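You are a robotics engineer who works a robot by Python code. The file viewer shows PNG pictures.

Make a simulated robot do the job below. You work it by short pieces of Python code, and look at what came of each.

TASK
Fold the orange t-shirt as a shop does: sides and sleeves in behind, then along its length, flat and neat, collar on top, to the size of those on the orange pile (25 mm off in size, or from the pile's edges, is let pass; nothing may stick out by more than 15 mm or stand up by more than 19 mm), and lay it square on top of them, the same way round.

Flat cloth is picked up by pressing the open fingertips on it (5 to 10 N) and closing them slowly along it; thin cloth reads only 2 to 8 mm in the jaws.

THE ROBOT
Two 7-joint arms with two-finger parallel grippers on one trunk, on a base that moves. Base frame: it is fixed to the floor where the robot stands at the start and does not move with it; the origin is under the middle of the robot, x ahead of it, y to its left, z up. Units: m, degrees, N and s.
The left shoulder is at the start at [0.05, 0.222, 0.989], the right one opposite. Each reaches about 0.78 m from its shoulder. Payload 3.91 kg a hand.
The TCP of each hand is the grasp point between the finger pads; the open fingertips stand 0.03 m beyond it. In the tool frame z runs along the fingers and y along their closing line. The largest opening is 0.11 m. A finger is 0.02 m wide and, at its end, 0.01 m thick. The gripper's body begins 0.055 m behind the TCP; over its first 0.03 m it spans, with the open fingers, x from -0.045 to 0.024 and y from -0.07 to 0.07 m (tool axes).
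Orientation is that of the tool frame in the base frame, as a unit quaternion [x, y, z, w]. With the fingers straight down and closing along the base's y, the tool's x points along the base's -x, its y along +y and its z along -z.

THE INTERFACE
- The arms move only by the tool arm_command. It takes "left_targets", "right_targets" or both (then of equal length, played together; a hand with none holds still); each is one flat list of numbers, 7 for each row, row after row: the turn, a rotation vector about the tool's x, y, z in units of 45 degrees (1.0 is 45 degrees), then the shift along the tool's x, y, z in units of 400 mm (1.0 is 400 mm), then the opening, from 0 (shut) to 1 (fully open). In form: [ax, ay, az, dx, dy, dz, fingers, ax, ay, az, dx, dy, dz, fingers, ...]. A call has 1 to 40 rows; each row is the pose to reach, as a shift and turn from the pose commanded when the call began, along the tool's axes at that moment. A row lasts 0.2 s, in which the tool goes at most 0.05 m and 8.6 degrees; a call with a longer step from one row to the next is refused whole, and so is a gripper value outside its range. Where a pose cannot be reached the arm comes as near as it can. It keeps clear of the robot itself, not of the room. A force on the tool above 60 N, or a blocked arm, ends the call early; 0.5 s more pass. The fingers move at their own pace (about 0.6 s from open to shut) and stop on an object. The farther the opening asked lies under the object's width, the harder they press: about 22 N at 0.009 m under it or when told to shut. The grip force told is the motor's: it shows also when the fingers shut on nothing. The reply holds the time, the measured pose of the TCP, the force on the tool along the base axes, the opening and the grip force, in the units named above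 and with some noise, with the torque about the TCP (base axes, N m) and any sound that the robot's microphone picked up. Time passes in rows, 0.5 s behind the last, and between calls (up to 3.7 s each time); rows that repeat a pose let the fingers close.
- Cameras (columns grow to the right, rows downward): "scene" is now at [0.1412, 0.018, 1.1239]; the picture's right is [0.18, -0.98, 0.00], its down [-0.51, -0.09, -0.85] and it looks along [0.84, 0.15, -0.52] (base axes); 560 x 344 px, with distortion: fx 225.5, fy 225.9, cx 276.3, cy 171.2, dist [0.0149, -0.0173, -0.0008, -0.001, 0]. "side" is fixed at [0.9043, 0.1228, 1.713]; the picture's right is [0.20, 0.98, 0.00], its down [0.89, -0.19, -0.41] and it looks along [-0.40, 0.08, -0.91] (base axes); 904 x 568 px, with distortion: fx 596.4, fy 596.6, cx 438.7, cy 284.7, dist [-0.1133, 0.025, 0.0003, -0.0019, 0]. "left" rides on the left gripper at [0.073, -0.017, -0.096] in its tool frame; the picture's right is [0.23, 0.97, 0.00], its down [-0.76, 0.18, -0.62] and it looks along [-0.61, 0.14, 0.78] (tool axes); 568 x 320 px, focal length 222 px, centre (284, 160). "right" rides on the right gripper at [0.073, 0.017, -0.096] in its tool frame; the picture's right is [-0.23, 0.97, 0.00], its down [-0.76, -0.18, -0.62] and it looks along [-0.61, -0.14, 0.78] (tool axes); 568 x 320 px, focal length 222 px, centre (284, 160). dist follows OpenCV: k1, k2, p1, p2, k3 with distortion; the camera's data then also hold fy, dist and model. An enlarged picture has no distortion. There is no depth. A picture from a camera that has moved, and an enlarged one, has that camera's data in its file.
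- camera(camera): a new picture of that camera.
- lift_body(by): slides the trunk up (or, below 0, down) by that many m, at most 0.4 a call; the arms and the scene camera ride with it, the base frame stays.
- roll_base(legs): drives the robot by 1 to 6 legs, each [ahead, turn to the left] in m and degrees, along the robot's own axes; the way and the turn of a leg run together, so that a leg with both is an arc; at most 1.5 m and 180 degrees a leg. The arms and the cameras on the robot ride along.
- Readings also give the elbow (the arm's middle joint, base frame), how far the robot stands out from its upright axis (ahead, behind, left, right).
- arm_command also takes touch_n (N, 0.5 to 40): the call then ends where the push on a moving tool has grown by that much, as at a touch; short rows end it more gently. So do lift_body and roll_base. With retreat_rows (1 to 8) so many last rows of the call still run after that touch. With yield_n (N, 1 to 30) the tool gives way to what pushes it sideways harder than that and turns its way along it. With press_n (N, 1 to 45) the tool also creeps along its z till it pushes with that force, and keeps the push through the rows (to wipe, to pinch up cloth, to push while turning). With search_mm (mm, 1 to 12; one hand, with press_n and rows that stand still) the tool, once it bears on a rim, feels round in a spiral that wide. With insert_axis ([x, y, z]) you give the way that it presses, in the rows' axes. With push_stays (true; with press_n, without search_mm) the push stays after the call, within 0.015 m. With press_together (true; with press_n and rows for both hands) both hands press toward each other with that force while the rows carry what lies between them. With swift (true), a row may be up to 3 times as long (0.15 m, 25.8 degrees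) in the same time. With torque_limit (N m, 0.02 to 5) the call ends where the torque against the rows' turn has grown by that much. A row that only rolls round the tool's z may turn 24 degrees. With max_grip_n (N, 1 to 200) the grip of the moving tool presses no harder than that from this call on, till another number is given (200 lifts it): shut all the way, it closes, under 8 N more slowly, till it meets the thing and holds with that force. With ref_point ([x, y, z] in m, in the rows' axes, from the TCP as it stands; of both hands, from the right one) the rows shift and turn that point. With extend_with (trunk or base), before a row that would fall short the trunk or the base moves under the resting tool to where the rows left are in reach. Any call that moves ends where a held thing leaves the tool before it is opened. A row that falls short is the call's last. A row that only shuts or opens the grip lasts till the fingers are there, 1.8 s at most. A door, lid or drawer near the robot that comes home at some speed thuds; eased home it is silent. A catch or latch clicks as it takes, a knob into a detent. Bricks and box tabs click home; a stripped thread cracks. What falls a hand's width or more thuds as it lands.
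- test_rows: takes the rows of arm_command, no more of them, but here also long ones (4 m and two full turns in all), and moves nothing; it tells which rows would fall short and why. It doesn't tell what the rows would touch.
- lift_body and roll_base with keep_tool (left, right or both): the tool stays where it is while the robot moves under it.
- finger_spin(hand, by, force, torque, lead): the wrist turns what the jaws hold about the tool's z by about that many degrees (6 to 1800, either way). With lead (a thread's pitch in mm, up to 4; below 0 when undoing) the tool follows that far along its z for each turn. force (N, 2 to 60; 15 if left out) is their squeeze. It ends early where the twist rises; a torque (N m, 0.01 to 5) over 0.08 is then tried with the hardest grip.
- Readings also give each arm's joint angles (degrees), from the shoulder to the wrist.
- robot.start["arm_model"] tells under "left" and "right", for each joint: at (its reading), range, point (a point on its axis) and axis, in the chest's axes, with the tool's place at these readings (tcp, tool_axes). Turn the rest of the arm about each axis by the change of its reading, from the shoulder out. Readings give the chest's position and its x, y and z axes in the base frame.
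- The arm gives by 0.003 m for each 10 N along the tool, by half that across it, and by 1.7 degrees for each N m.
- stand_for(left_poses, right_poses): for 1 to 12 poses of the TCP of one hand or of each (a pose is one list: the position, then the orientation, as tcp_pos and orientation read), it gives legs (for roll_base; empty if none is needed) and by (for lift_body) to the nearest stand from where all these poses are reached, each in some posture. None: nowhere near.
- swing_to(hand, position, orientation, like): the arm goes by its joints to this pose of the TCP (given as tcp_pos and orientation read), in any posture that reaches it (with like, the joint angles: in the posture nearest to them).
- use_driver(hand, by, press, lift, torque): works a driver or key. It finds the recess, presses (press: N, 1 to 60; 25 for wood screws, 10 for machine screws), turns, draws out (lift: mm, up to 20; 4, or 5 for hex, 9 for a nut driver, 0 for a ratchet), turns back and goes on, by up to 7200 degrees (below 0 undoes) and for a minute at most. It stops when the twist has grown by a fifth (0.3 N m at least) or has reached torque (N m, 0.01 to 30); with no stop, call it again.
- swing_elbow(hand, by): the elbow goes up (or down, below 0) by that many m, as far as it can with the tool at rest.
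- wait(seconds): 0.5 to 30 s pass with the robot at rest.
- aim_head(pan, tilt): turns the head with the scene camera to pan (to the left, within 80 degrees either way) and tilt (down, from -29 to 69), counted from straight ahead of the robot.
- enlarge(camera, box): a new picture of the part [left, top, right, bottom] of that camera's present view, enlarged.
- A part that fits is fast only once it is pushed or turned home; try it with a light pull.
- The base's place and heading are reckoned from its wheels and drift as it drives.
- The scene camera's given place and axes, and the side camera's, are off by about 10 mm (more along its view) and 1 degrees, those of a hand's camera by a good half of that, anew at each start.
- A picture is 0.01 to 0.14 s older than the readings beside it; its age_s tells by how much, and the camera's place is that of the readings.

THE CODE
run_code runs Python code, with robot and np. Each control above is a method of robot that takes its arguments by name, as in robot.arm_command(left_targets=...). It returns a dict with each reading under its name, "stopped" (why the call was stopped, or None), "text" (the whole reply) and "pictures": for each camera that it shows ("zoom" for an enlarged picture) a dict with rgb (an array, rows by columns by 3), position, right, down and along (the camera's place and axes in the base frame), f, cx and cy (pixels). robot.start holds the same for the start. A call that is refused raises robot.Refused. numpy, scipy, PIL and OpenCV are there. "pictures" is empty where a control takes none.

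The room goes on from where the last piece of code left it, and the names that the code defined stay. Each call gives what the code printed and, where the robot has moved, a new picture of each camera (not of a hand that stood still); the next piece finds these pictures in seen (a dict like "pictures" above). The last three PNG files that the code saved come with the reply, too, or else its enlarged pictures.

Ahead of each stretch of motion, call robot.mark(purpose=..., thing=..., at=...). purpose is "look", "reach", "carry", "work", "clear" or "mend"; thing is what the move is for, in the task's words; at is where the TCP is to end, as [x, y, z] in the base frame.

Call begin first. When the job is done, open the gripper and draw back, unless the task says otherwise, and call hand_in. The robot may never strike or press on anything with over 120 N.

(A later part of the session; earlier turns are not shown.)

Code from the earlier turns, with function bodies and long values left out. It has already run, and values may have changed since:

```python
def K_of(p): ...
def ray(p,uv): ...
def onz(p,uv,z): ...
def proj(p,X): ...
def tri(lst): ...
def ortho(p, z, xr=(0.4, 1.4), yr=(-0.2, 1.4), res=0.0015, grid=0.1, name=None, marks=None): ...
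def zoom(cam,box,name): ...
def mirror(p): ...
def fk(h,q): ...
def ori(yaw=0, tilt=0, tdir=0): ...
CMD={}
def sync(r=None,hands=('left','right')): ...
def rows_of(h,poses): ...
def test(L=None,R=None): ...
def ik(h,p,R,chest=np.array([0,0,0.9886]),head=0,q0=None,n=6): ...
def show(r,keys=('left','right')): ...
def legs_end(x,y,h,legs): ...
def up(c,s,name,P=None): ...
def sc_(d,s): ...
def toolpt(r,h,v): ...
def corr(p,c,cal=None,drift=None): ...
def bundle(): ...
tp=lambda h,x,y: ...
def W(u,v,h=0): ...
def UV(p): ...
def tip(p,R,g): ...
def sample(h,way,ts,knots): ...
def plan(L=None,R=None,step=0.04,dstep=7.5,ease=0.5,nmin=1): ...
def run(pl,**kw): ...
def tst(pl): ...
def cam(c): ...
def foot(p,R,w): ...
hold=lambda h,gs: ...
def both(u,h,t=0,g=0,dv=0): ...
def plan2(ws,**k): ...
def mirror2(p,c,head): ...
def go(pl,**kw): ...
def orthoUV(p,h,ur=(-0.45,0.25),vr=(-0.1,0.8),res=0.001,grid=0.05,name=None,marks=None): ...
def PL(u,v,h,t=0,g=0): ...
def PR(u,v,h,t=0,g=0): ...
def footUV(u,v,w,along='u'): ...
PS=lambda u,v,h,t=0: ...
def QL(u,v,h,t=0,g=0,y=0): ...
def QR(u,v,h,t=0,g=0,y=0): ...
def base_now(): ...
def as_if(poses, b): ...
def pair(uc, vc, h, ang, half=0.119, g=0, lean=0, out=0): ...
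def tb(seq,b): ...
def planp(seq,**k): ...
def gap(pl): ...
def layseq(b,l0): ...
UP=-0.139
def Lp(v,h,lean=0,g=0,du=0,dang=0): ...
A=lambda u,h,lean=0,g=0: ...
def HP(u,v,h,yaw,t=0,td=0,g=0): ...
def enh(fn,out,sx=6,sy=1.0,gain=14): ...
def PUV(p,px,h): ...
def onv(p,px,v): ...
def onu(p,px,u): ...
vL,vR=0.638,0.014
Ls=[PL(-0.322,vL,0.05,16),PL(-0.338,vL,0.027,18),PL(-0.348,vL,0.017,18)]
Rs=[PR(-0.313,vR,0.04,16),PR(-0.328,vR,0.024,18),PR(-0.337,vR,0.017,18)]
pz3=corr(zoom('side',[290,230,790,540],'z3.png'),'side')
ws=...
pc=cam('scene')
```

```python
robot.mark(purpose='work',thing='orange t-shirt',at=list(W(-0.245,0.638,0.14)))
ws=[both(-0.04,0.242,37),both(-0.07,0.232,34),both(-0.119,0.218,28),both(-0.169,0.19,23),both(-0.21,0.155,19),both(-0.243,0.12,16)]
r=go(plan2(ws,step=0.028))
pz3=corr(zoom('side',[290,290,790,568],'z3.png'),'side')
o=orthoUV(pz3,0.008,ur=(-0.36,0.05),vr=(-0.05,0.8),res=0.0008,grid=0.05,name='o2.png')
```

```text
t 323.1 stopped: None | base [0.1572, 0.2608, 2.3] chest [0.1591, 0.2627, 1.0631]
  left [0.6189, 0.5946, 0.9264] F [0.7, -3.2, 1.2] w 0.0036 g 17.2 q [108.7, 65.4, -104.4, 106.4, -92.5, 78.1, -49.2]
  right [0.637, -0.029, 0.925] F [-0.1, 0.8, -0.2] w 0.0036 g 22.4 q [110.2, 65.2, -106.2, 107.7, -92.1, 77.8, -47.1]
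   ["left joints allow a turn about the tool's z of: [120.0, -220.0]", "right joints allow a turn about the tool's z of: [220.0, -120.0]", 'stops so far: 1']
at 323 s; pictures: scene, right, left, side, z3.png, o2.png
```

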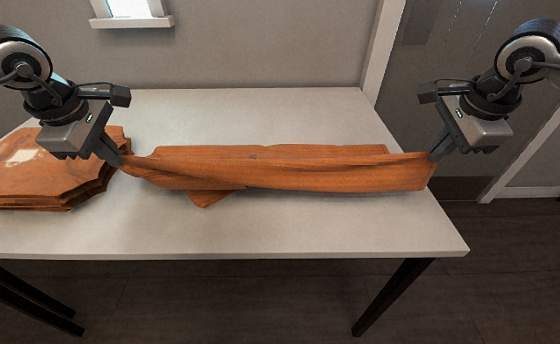

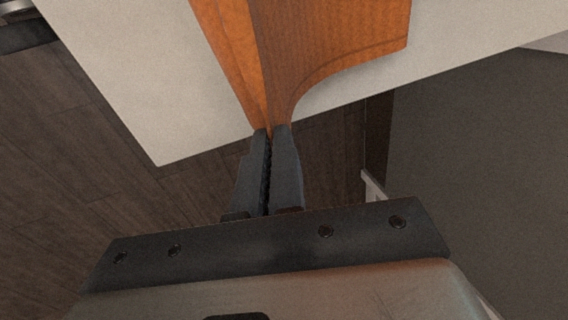

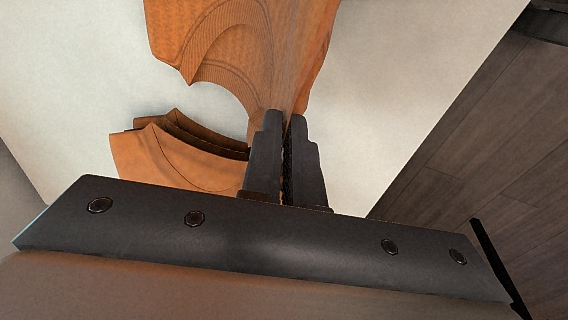

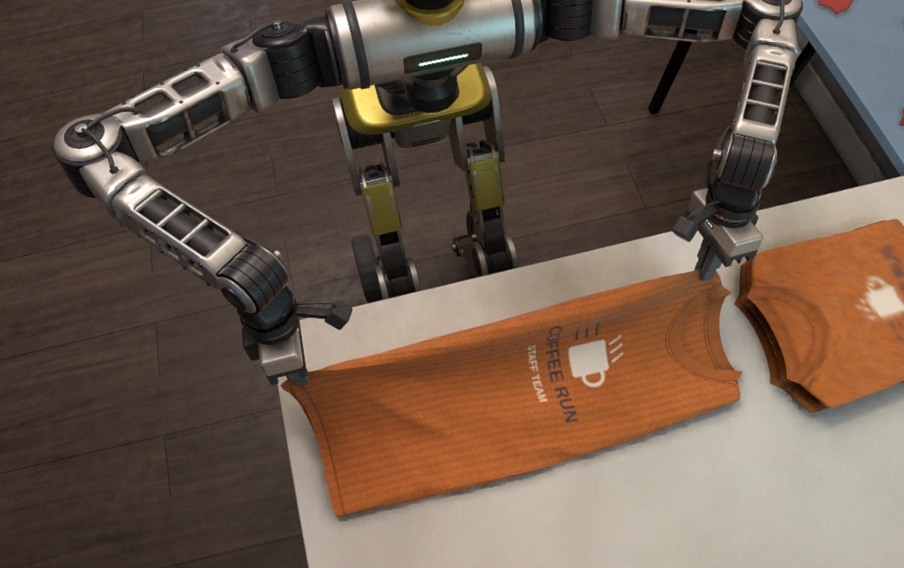

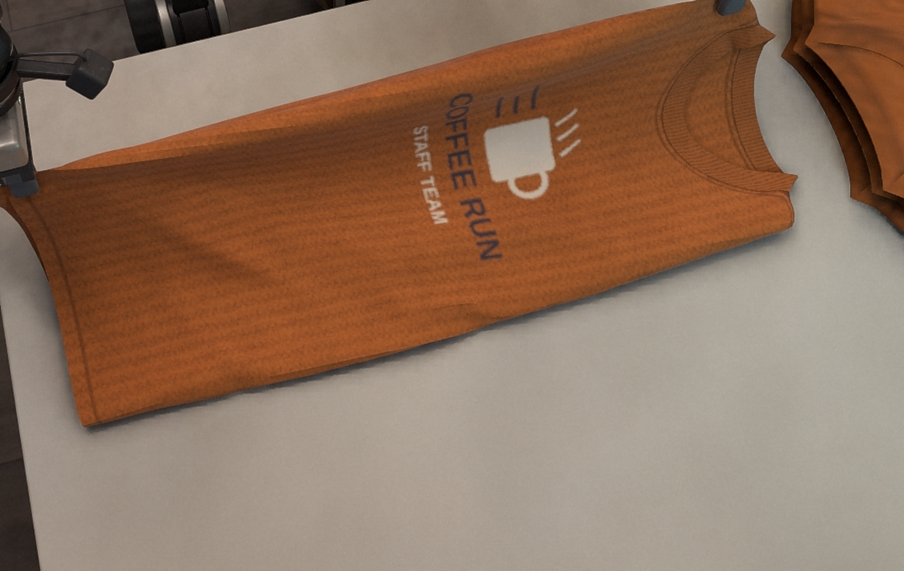

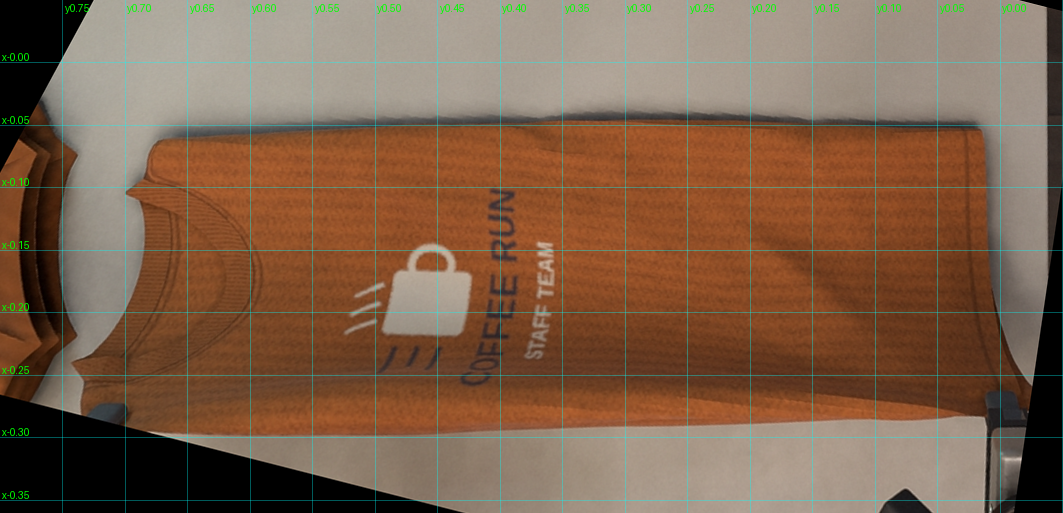

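```python
robot.mark(purpose='mend',thing='orange t-shirt',at=list(W(-0.205,0.638,0.14)))
ws=[both(-0.2,0.172,20),both(-0.13,0.222,27),both(-0.06,0.238,34),both(-0.002,0.234,40),both(-0.012,0.222,39),both(-0.045,0.213,35),both(-0.087,0.202,30),both(-0.13,0.182,26),both(-0.17,0.155,22),both(-0.205,0.12,18)]
r=go(plan2(ws,step=0.028))
pz3=corr(zoom('side',[290,290,790,568],'z3.png'),'side')
o=orthoUV(pz3,0.008,ur=(-0.36,0.05),vr=(-0.05,0.8),res=0.0008,grid=0.05,name='o2.png')
```

```text
t 328.5 stopped: None | base [0.1572, 0.2608, 2.3] chest [0.1591, 0.2627, 1.0632]
  left [0.6563, 0.5957, 0.9261] F [-0.1, -2.6, -0.5] w 0.0036 g 17.3 q [107.5, 60.4, -104.8, 98.4, -92.6, 74.9, -52.1]
  right [0.6741, -0.0279, 0.9253] F [-0.3, 0.8, 0.4] w 0.0036 g 21.7 q [107.9, 60.5, -105.3, 99.9, -92.6, 74.9, -50.0]
   ["left joints allow a turn about the tool's z of: [120.0, -220.0]", "right joints allow a turn about the tool's z of: [220.0, -120.0]", 'stops so far: 1']
at 329 s; pictures: scene, right, left, side, z3.png, o2.png
```

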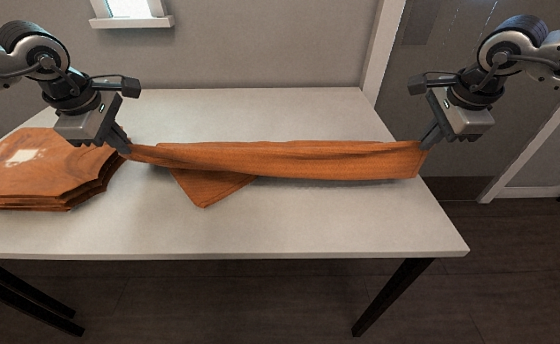

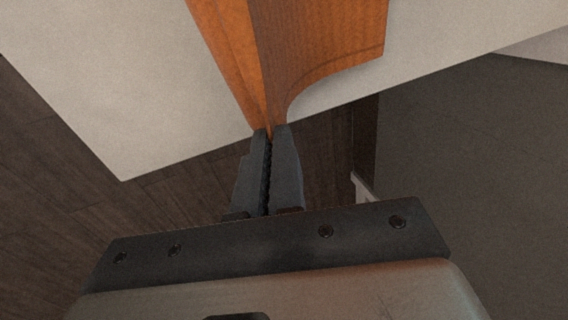

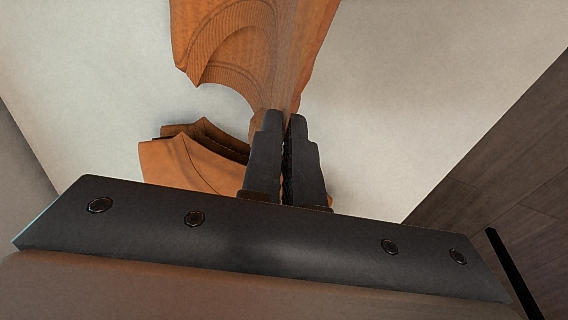

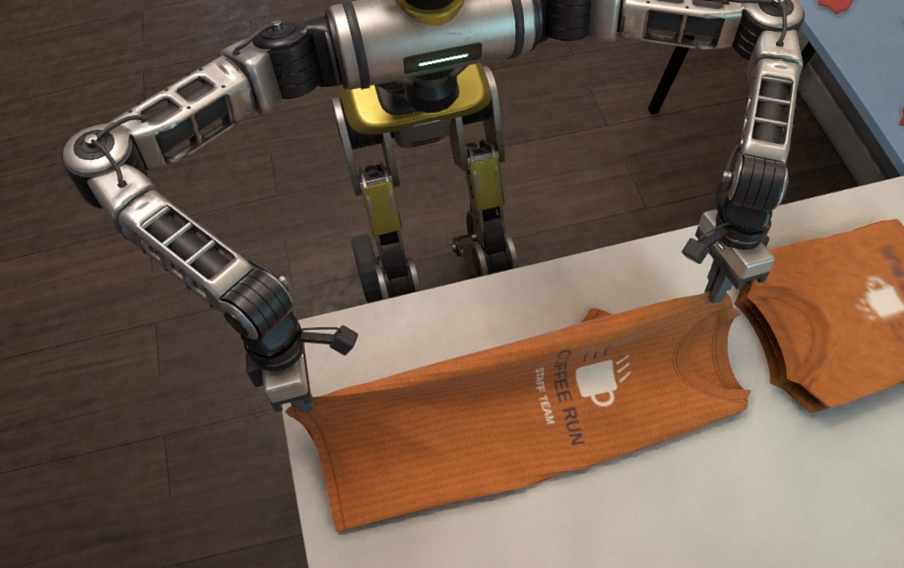

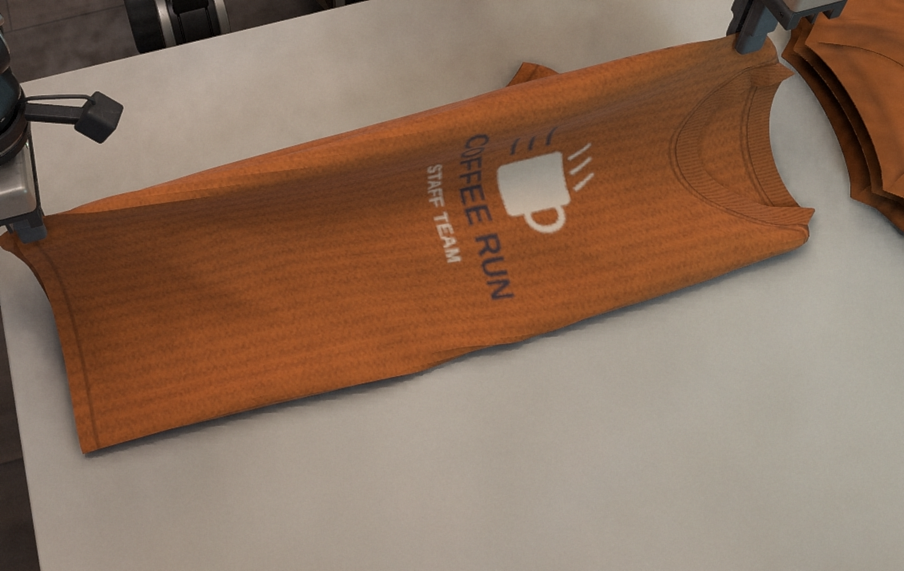

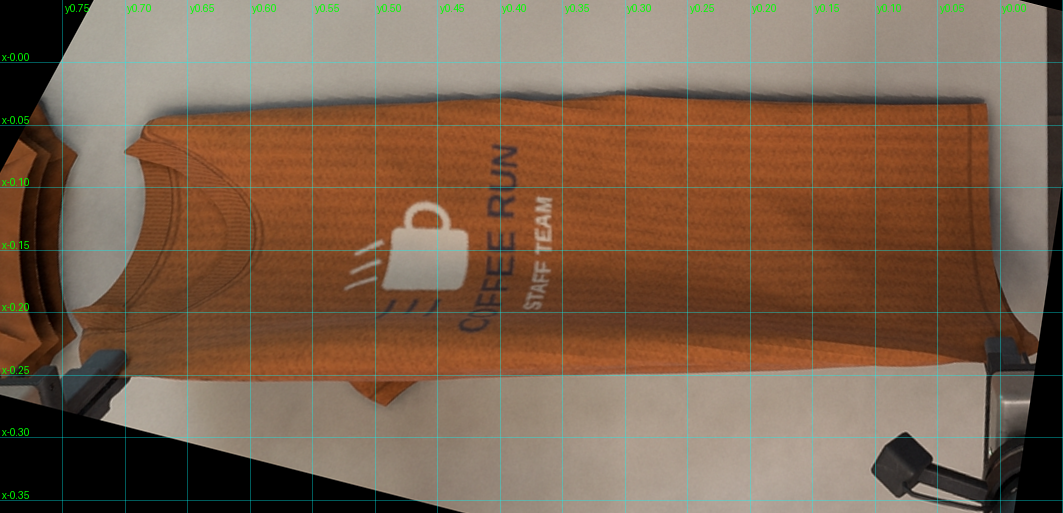

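```python
robot.mark(purpose='work',thing='orange t-shirt',at=list(W(-0.328,0.638,0.045)))
Ls=[PL(-0.248,vL,0.105,16),PL(-0.285,vL,0.083,15),PL(-0.302,vL,0.05,16),PL(-0.318,vL,0.027,16),PL(-0.327,vL,0.017,15)]
Rs=[PR(-0.24,vR,0.094,16),PR(-0.272,vR,0.063,15),PR(-0.29,vR,0.04,16),PR(-0.305,vR,0.024,16),PR(-0.314,vR,0.017,15)]
r=go(plan(L=Ls,R=Rs,step=0.018))
pz3=corr(zoom('side',[290,250,790,560],'z3.png'),'side')
o=orthoUV(pz3,0.008,ur=(-0.40,0.0),vr=(-0.05,0.8),res=0.0008,grid=0.05,name='o2.png')
z=zoom('scene',[90,130,450,260],'z1.png')
```

```text
t 331.0 stopped: None | base [0.1572, 0.2608, 2.3] chest [0.1591, 0.2627, 1.0632]
  left [0.5359, 0.5922, 0.8237] F [1.3, -2.7, 1.9] w 0.0036 g 17.2 q [99.4, 77.4, -112.4, 124.3, -107.6, 67.8, -39.9]
  right [0.5671, -0.031, 0.8232] F [-0.4, 0.3, 0.2] w 0.0036 g 22.2 q [100.6, 74.6, -113.8, 122.9, -107.3, 67.5, -37.8]
   ["left joints allow a turn about the tool's z of: [130.0, -210.0]", "right joints allow a turn about the tool's z of: [210.0, -130.0]", 'stops so far: 1']
at 331 s; pictures: scene, right, left, side, z3.png, o2.png, z1.png
```

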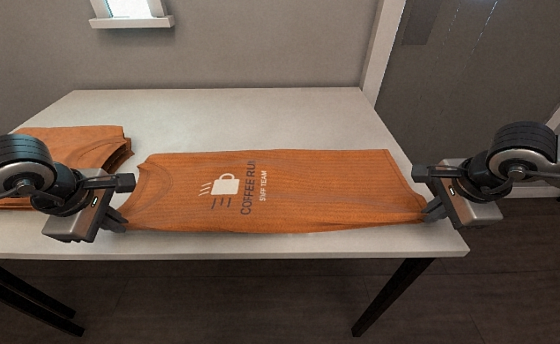

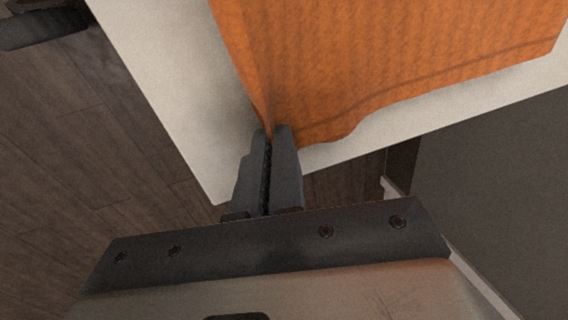

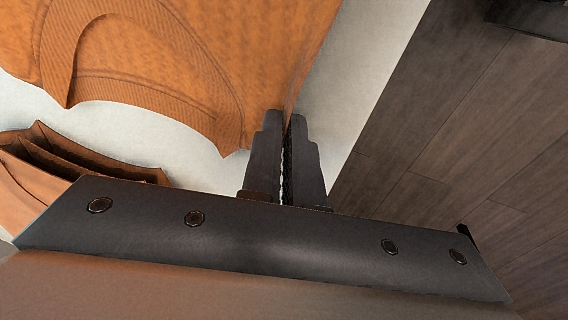

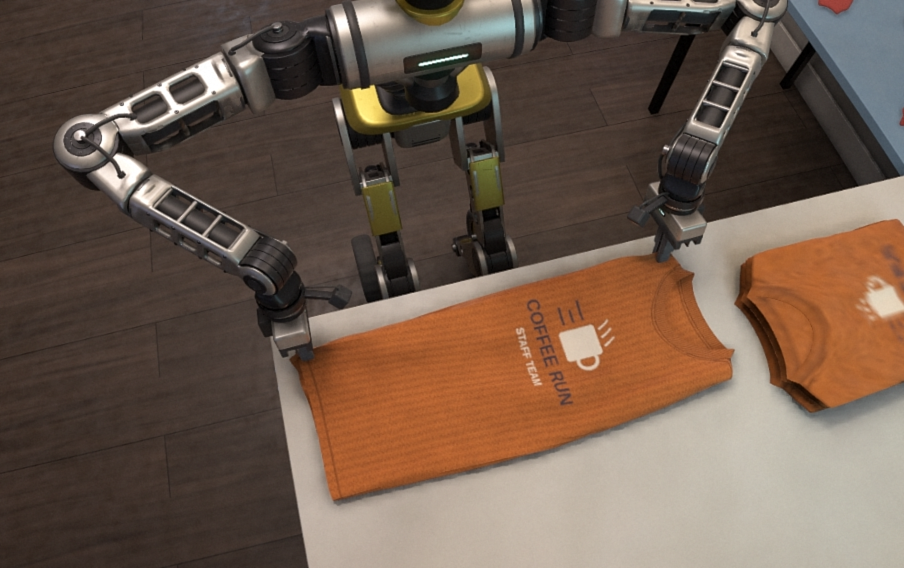

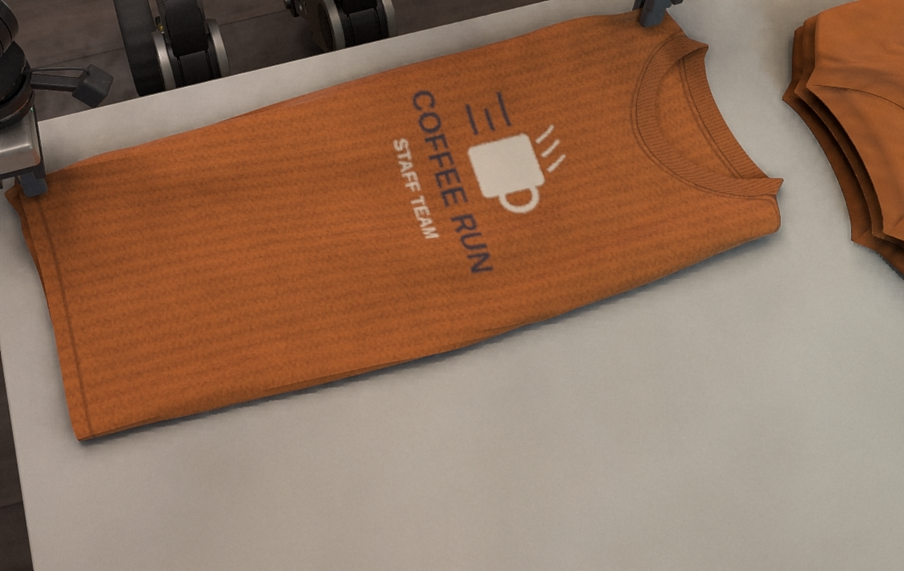

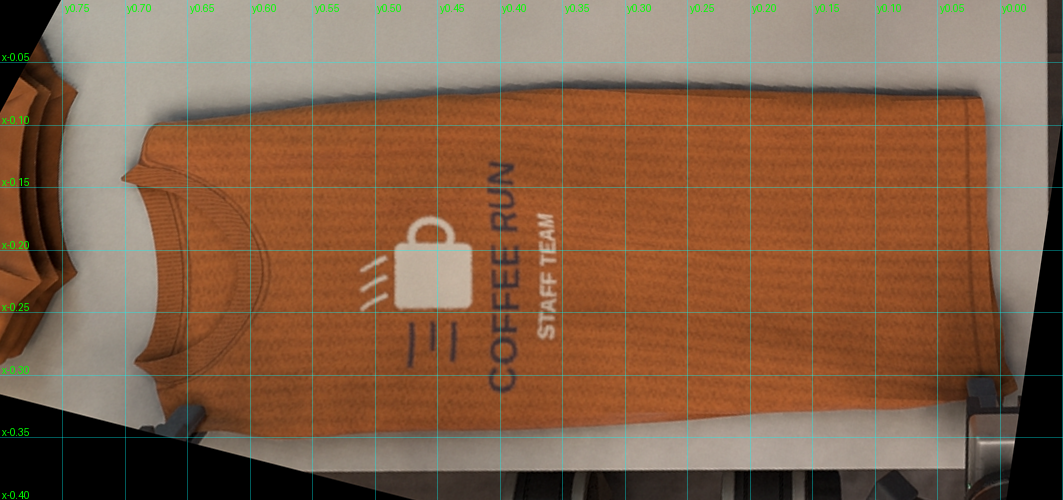

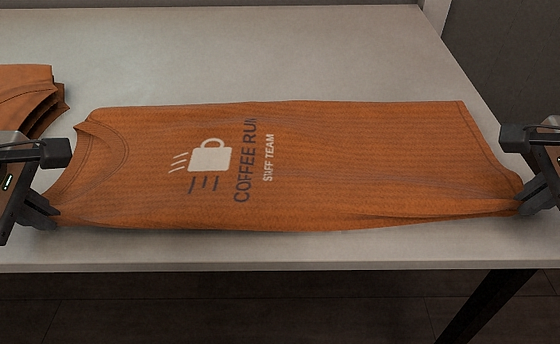

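```python
robot.mark(purpose='clear',thing='orange t-shirt',at=list(W(-0.36,0.638,0.12)))
g=0.02/0.11
L=[PL(-0.331,vL,0.0155,14,g*0.6),PL(-0.336,vL,0.015,13,g),PL(-0.343,vL,0.015,12,g),PL(-0.352,vL,0.017,11,g),PL(-0.361,vL,0.024,10,g),PL(-0.367,vL,0.04,8,g),PL(-0.367,vL-0.003,0.065,6,g),PL(-0.36,vL-0.008,0.09,4,g)]
R=[PR(-0.318,vR,0.0155,14,g*0.6),PR(-0.323,vR,0.015,13,g),PR(-0.33,vR,0.015,12,g),PR(-0.339,vR,0.017,11,g),PR(-0.348,vR,0.024,10,g),PR(-0.354,vR,0.04,8,g),PR(-0.354,vR+0.003,0.065,6,g),PR(-0.35,vR+0.008,0.09,4,g)]
r=go({'left':L,'right':R})
pz3=corr(zoom('side',[290,250,790,560],'z3.png'),'side')
o=orthoUV(pz3,0.008,ur=(-0.40,0.0),vr=(-0.05,0.8),res=0.0008,grid=0.05,name='o2.png')
z=zoom('scene',[90,130,450,260],'z1.png')
```

```text
t 333.1 stopped: None | base [0.1572, 0.2608, 2.3] chest [0.159, 0.2627, 1.0631]
  left [0.5088, 0.5838, 0.8975] F [-0.2, -1.7, -0.1] w 0.0205 g 0.0 q [110.4, 75.6, -107.6, 123.7, -87.5, 86.5, -43.1]
  right [0.5364, -0.0249, 0.8974] F [1.7, -0.8, -0.7] w 0.0195 g 0.0 q [111.6, 73.8, -109.2, 123.0, -87.0, 85.5, -41.3]
   ["left joints allow a turn about the tool's z of: [130.0, -210.0]", "right joints allow a turn about the tool's z of: [210.0, -130.0]", 'stops so far: 1']
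at 333 s; pictures: scene, right, left, side, z3.png, o2.png, z1.png
```

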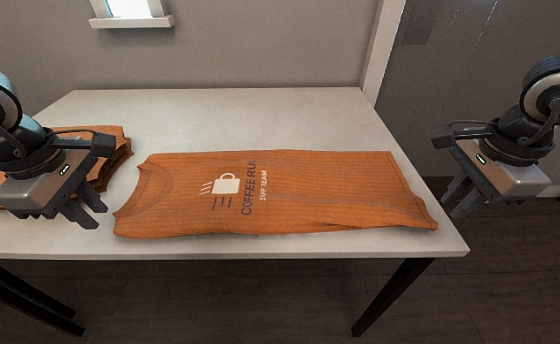

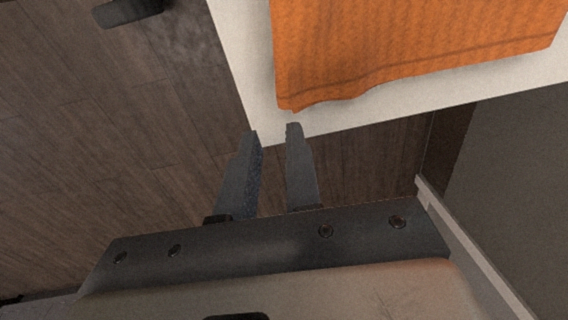

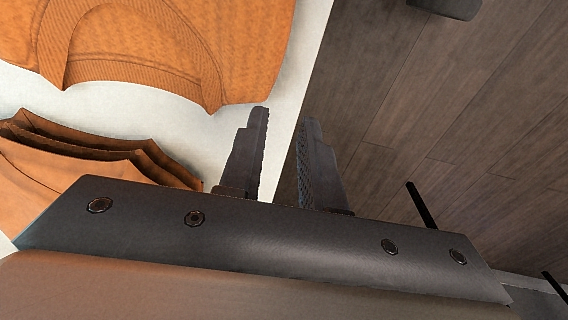

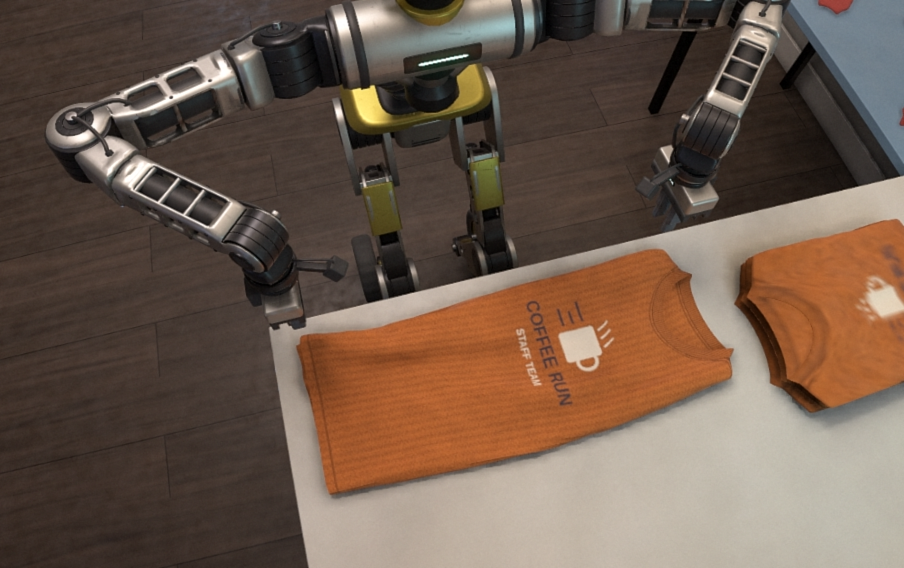

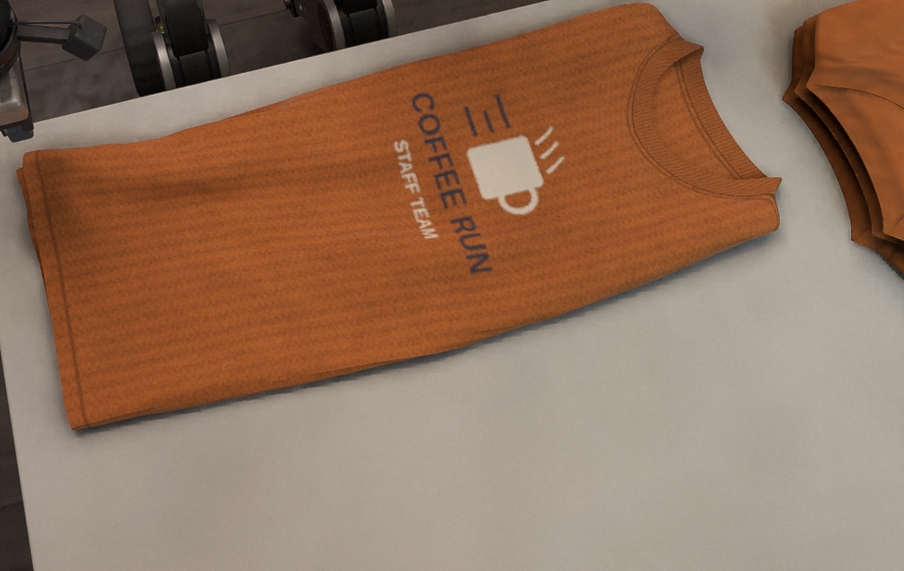

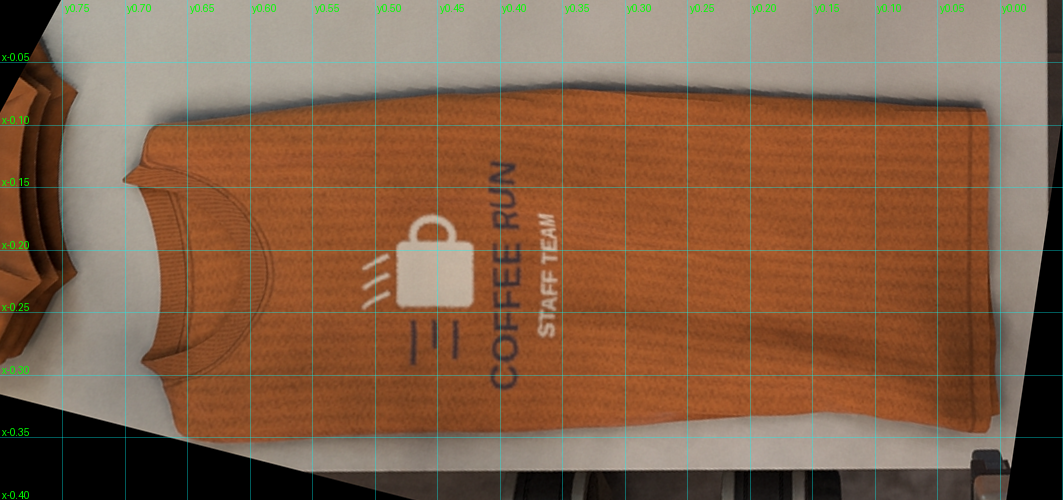

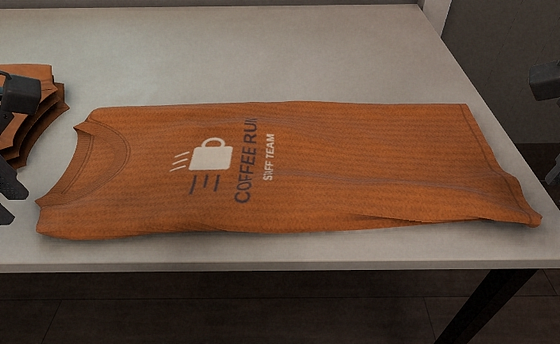

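```python
robot.mark(purpose='reach',thing='orange t-shirt',at=list(W(-0.143,0.325,0.07)))
r=robot.lift_body(by=0.148);show(r)
r=robot.roll_base(legs=[[0.107,-6.0]]);show(r);sync(r);print(base_now())
HF2=0.066;OUT=20;G3=0.064/0.11
UC,VC=-0.209,0.325
def P2(uc,vc,h,ang,g=0,lean=0): return pair(uc,vc,h,ang,HF2,g=g,lean=lean,out=OUT)
pc=cam('scene')
o=orthoUV(pc,0.008,ur=(-0.40,0.0),vr=(-0.05,0.8),res=0.0008,grid=0.05,name='o2.png')
seq=[pair(UC,VC,0.17,35,0.17,g=G3,out=10),pair(UC,VC,0.09,8,0.09,g=G3,out=18),P2(UC,VC,0.04,0,G3)]
pl=planp(seq);print(gap(pl));tst(pl)
print(UV(CMD['left'][0]),UV(CMD['right'][0]))
```

```text
t 335.4 stopped: None | base [0.1572, 0.2608, 2.3] chest [0.1591, 0.2627, 1.2091]
  left [0.5088, 0.5833, 1.0452] F [-0.8, -1.7, 0.4] w 0.0205 g 0.1 q [111.8, 75.5, -108.8, 123.8, -87.2, 86.4, -43.0]
  right [0.5366, -0.0241, 1.0447] F [-0.1, -0.6, 0.7] w 0.0195 g 0.0 q [112.5, 73.5, -110.0, 123.0, -86.8, 85.4, -41.2]
t 337.0 stopped: None | base [0.2662, 0.2618, -4.0] chest [0.2676, 0.2611, 1.2092]
  left [0.6489, 0.5431, 1.0456] F [0.3, -0.2, 0.2] w 0.0205 g 0.1 q [111.8, 75.5, -108.7, 123.8, -87.2, 86.5, -43.0]
  right [0.6129, -0.0641, 1.0455] F [-0.2, -0.1, 1.0] w 0.0195 g 0.0 q [112.6, 73.6, -109.9, 123.0, -86.7, 85.5, -41.3]
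[-0.6123  0.3154 -5.7   ]
0.027385975170885524
every row is in reach
[-0.2228  0.586   0.2686] [-0.2768 -0.0199  0.2685]
at 337 s; pictures: scene, right, left, side, o2.png
```

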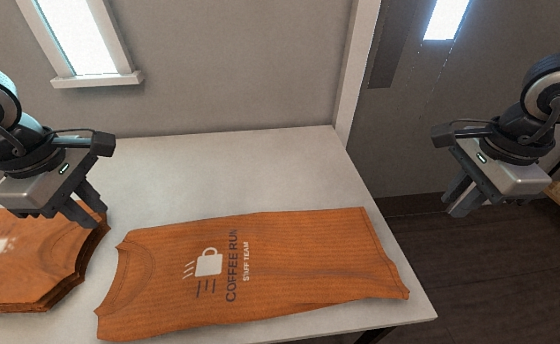

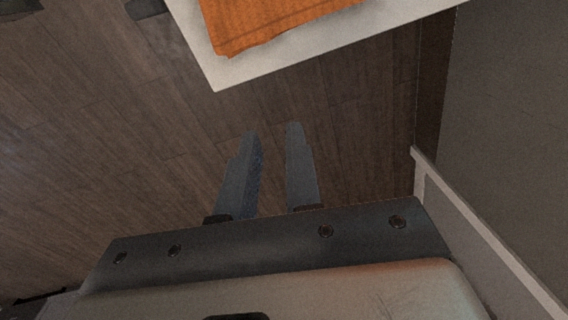

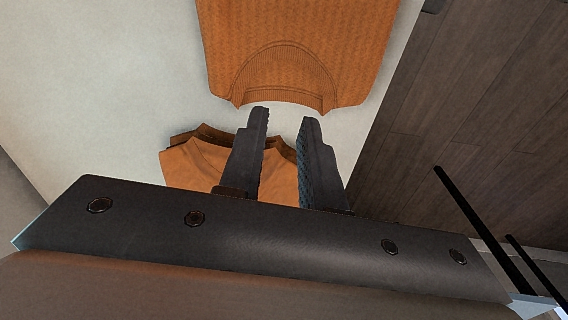

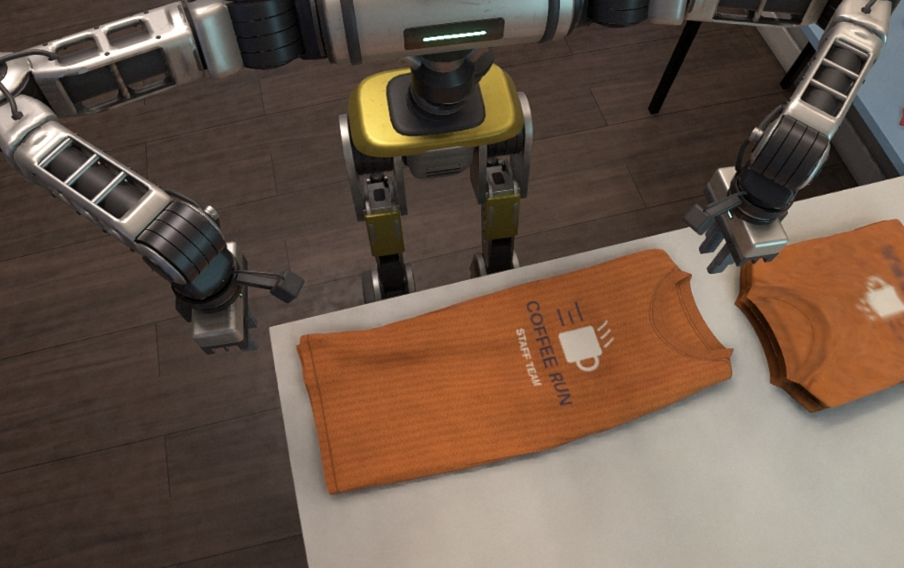

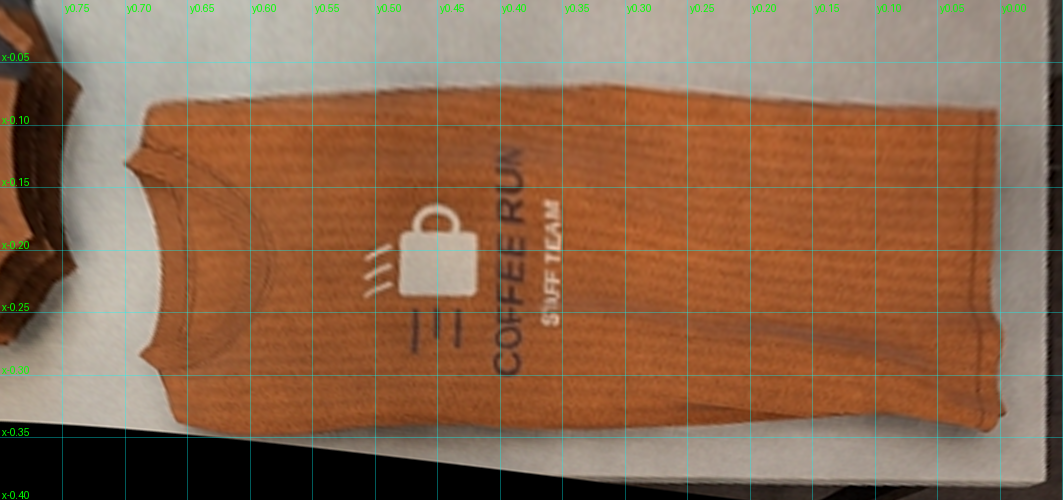

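```python
def Lp(v,h,lean=0,g=0,du=0,dang=0): return pair(UP+du,v,h,180+dang,HF2,g=g,lean=lean,out=OUT)
appr=[pair(UC,VC,0.17,35,0.17,g=G3,out=10),pair(UC,VC,0.09,8,0.09,g=G3,out=18),P2(UC,VC,0.04,0,G3)]
lift=[P2(UC,VC,0.008,0),P2(UC,VC,0.2,0),P2(UC,VC,0.35,0),P2(UC-0.005,VC,0.42,25),P2(UC,VC-0.02,0.435,60),P2(UC,VC-0.04,0.435,84)]
s=appr+lift
print(test([x[0] for x in s],[x[1] for x in s]))
b=(-0.551,0.836,30.6)
hd=np.radians(b[2]);c=np.array(b[:2])+0.405*np.array([np.cos(hd),np.sin(hd)])
lay=[P2(c[0],c[1],0.435,90+b[2]),P2(UP-0.01,0.86,0.435,160,lean=16),Lp(0.695,0.425,33),Lp(0.695,0.375,33),Lp(0.715,0.338,31),Lp(0.80,0.332,22),Lp(0.87,0.288,15),Lp(0.94,0.232,10),Lp(1.01,0.162,5),Lp(1.062,0.105,2),Lp(1.084,0.07,2),Lp(1.11,0.078,-5)]
tb(lay,b)
for bb in[(-0.56,0.86,30),(-0.56,0.88,28),(-0.57,0.88,25)]: tb(lay,bb)
```

```text
every row is in reach
(-0.551, 0.836, 30.6) right hand would fall short: row 3, 11, 12 (row 3: joint 3, 6 at its end (1 is at the shoulder); short by 0.051 m and 11.0 degrees; the last pose is in reach with the trunk moved by -0.05 m; with extend_with the robot looks for a place from which the rows are in reach)
(-0.56, 0.86, 30) right hand would fall short: row 3, 4, 11, 12 (row 3: joint 3, 6 at its end (1 is at the shoulder); short by 0.066 m and 14.0 degrees; the last pose is in reach with the trunk moved by -0.05 m; with extend_with the robot looks for a place from which the rows are in reach)
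(-0.56, 0.88, 28) left hand would fall short: row 3, 4 (row 3: the arm would meet the robot's body; short by 0.02 m and 3.0 degrees; another posture of the arm reaches the last pose; with extend_with the robot looks for a place from which the rows are in reach)
right hand would fall short: row 3, 4 (row 3: joint 3, 6 at its end (1 is at the shoulder); short by 0.067 m and 14.0 degrees; another posture of the arm reaches the last pose; with extend_with the robot looks for a place from which the rows are in reach)
(-0.57, 0.88, 25) right hand would fall short: row 3, 11, 12 (row 3: joint 3, 6 at its end (1 is at the shoulder); short by 0.065 m and 13.0 degrees; the last pose is in reach with the trunk moved by -0.1 m; with extend_with the robot looks for a place from which the rows are in reach)
at 337 s; pictures: scene, side
```

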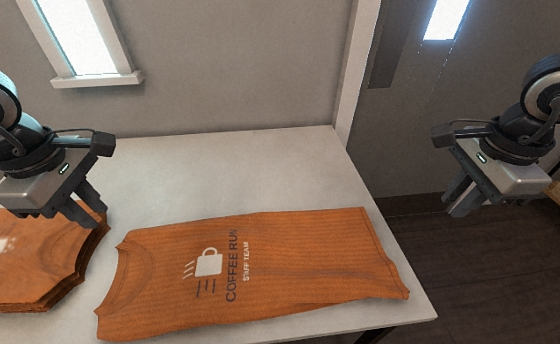

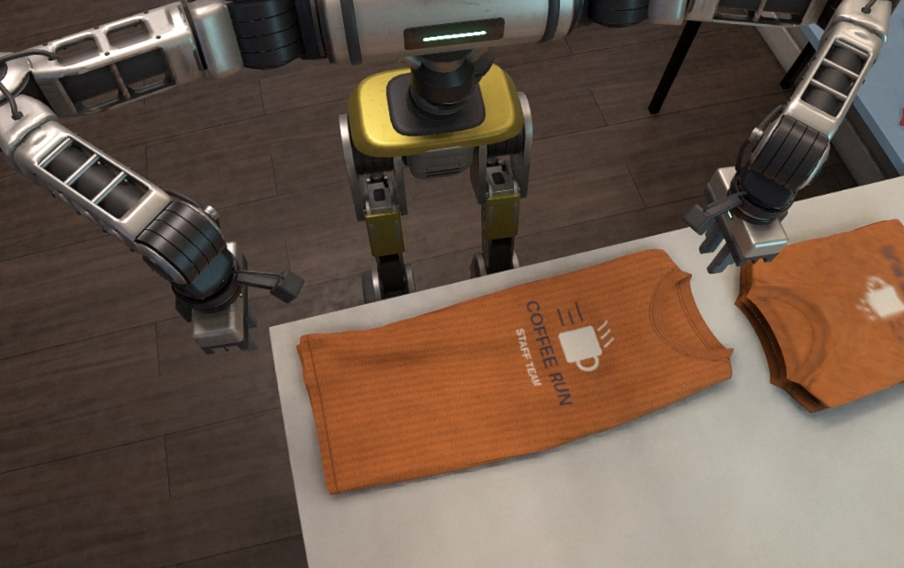

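```python
import re,time
def short(t): return '; '.join(re.findall(r'(\w+) hand would fall short: row ([\d, ]+) \(row \d+: ([^;(]+)',t) and [f'{a[0]} {b} {c[:22]}' for a,b,c in re.findall(r'(\w+) hand would fall short: row ([\d, ]+) \(row \d+: ([^;(]+)',t)]) or 'OK'
def tlay(b,l0,v0,out,dz=0,half=0.066):
    P=lambda u,v,h,a,l: pair(u,v,h-dz,a,half,lean=l,out=out)
    hd=np.radians(b[2]);c=np.array(b[:2])+0.405*np.array([np.cos(hd),np.sin(hd)])
    seq=[P(c[0],c[1],0.43,90+b[2],0),P(UP-0.01,0.87,0.43,155,l0/2),P(UP,v0+0.02,0.42,178,l0),P(UP,v0,0.375,180,l0),P(UP,v0+0.02,0.338,180,l0),P(UP,0.80,0.332,180,l0*.7),P(UP,0.87,0.288,180,l0*.5),P(UP,0.94,0.232,180,l0*.3),P(UP,1.01,0.162,180,3),P(UP,1.084,0.07,180,2),P(UP,1.11,0.078,180,-5)]
    return short(test(as_if([s[0] for s in seq],b),as_if([s[1] for s in seq],b)))
t0=time.time()
for b in[(-0.551,0.836,30.6),(-0.555,0.86,22),(-0.555,0.84,40),(-0.555,0.80,45)]:
    for l0 in(10,20,30):
        for out in(17,20):
            print(b,l0,out,tlay(b,l0,0.71,out))
print(time.time()-t0)
```

```text
(-0.551, 0.836, 30.6) 10 17 l 3, 4, 5 the arm would meet the; r 10, 11 the arm is stretched
(-0.551, 0.836, 30.6) 10 20 l 3, 4, 5 the arm would meet the; r 10, 11 the arm is stretched
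(-0.551, 0.836, 30.6) 20 17 r 10, 11 the arm is stretched
(-0.551, 0.836, 30.6) 20 20 r 10, 11 the arm is stretched
(-0.551, 0.836, 30.6) 30 17 r 10, 11 the arm is stretched
(-0.551, 0.836, 30.6) 30 20 r 3, 10, 11 joint 3, 6 at its end 
(-0.555, 0.86, 22) 10 17 l 3, 4, 5 the arm would meet the; r 10, 11 the arm is stretched
(-0.555, 0.86, 22) 10 20 l 3, 4, 5 the arm would meet the; r 10, 11 the arm is stretched
(-0.555, 0.86, 22) 20 17 r 10, 11 the arm is stretched
(-0.555, 0.86, 22) 20 20 r 10, 11 the arm is stretched
(-0.555, 0.86, 22) 30 17 r 10, 11 the arm is stretched
(-0.555, 0.86, 22) 30 20 r 10, 11 the arm is stretched
(-0.555, 0.84, 40) 10 17 l 3, 4, 5, 6 the arm would meet the; r 3, 4 joint 3, 6 at its end 
(-0.555, 0.84, 40) 10 20 l 3, 4, 5, 6 the arm would meet the; r 3, 4 joint 3, 6 at its end 
(-0.555, 0.84, 40) 20 17 l 3, 4, 5, 6 the arm would meet the; r 3, 4 joint 3, 6 at its end 
(-0.555, 0.84, 40) 20 20 l 3, 4, 5, 6 the arm would meet the; r 3, 4 joint 3, 6 at its end 
(-0.555, 0.84, 40) 30 17 l 3, 4, 5 the arm would meet the; r 3, 4 joint 3, 6 at its end 
(-0.555, 0.84, 40) 30 20 l 4 the arm would meet the; r 3, 4 joint 3, 6 at its end 
(-0.555, 0.8, 45) 10 17 l 3, 4, 5, 6 the arm would meet the; r 3, 4 joint 3, 6 at its end 
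(-0.555, 0.8, 45) 10 20 l 3, 4, 5, 6 the arm would meet the; r 3, 4 joint 3, 6 at its end 
(-0.555, 0.8, 45) 20 17 l 3, 4, 5, 6 the arm would meet the; r 3, 4 joint 3, 6 at its end 
(-0.555, 0.8, 45) 20 20 l 3, 4, 5, 6 the arm would meet the; r 3, 4 joint 3, 6 at its end 
(-0.555, 0.8, 45) 30 17 r 3, 4 joint 3, 6 at its end 
(-0.555, 0.8, 45) 30 20 r 3, 4, 5 joint 3, 6 at its end 
17.853493452072144
at 337 s; pictures: scene, side
```

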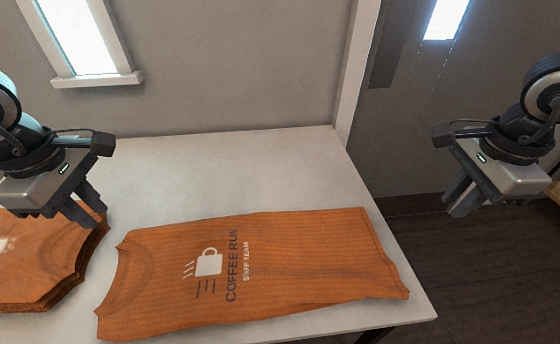

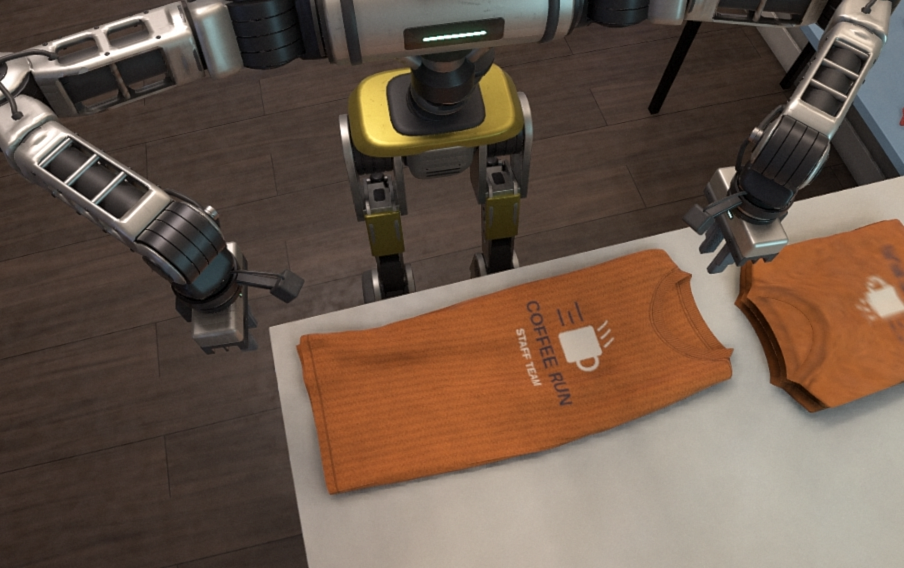

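```python
HF2=0.064;OUT=20
appr=[pair(UC,VC,0.17,35,0.17,g=G3,out=10),pair(UC,VC,0.09,8,0.088,g=G3,out=18),P2(UC,VC,0.045,0,G3)]
pl=planp(appr,step=0.04);print('gap',gap(pl))
r=go(pl)
pr=cam('right');pL=cam('left')
o=orthoUV(pr,0.012,ur=(-0.38,-0.04),vr=(0.15,0.50),res=0.0005,grid=0.02,name='o1.png')
o=orthoUV(pL,0.012,ur=(-0.38,-0.04),vr=(0.15,0.50),res=0.0005,grid=0.02,name='o2.png')
```

```text
gap 0.023385975170885673
t 340.3 stopped: None | base [0.2666, 0.2618, -4.0] chest [0.2683, 0.2609, 1.2088]
  left [0.7448, 0.2846, 0.8499] F [1.0, 2.4, 1.2] w 0.0644 g 0.1 q [76.5, 7.4, -105.3, 51.7, -74.6, 81.5, -132.4]
  right [0.597, 0.2801, 0.8499] F [0.4, 0.6, -0.6] w 0.0644 g 0.1 q [76.7, 3.7, -115.0, 107.5, -131.6, 76.5, 110.5]
   ["left joints allow a turn about the tool's z of: [40.0, -310.0]", "right joints allow a turn about the tool's z of: [100.0, -310.0]", 'stops so far: 1']
at 340 s; pictures: scene, right, left, side, o1.png, o2.png
```

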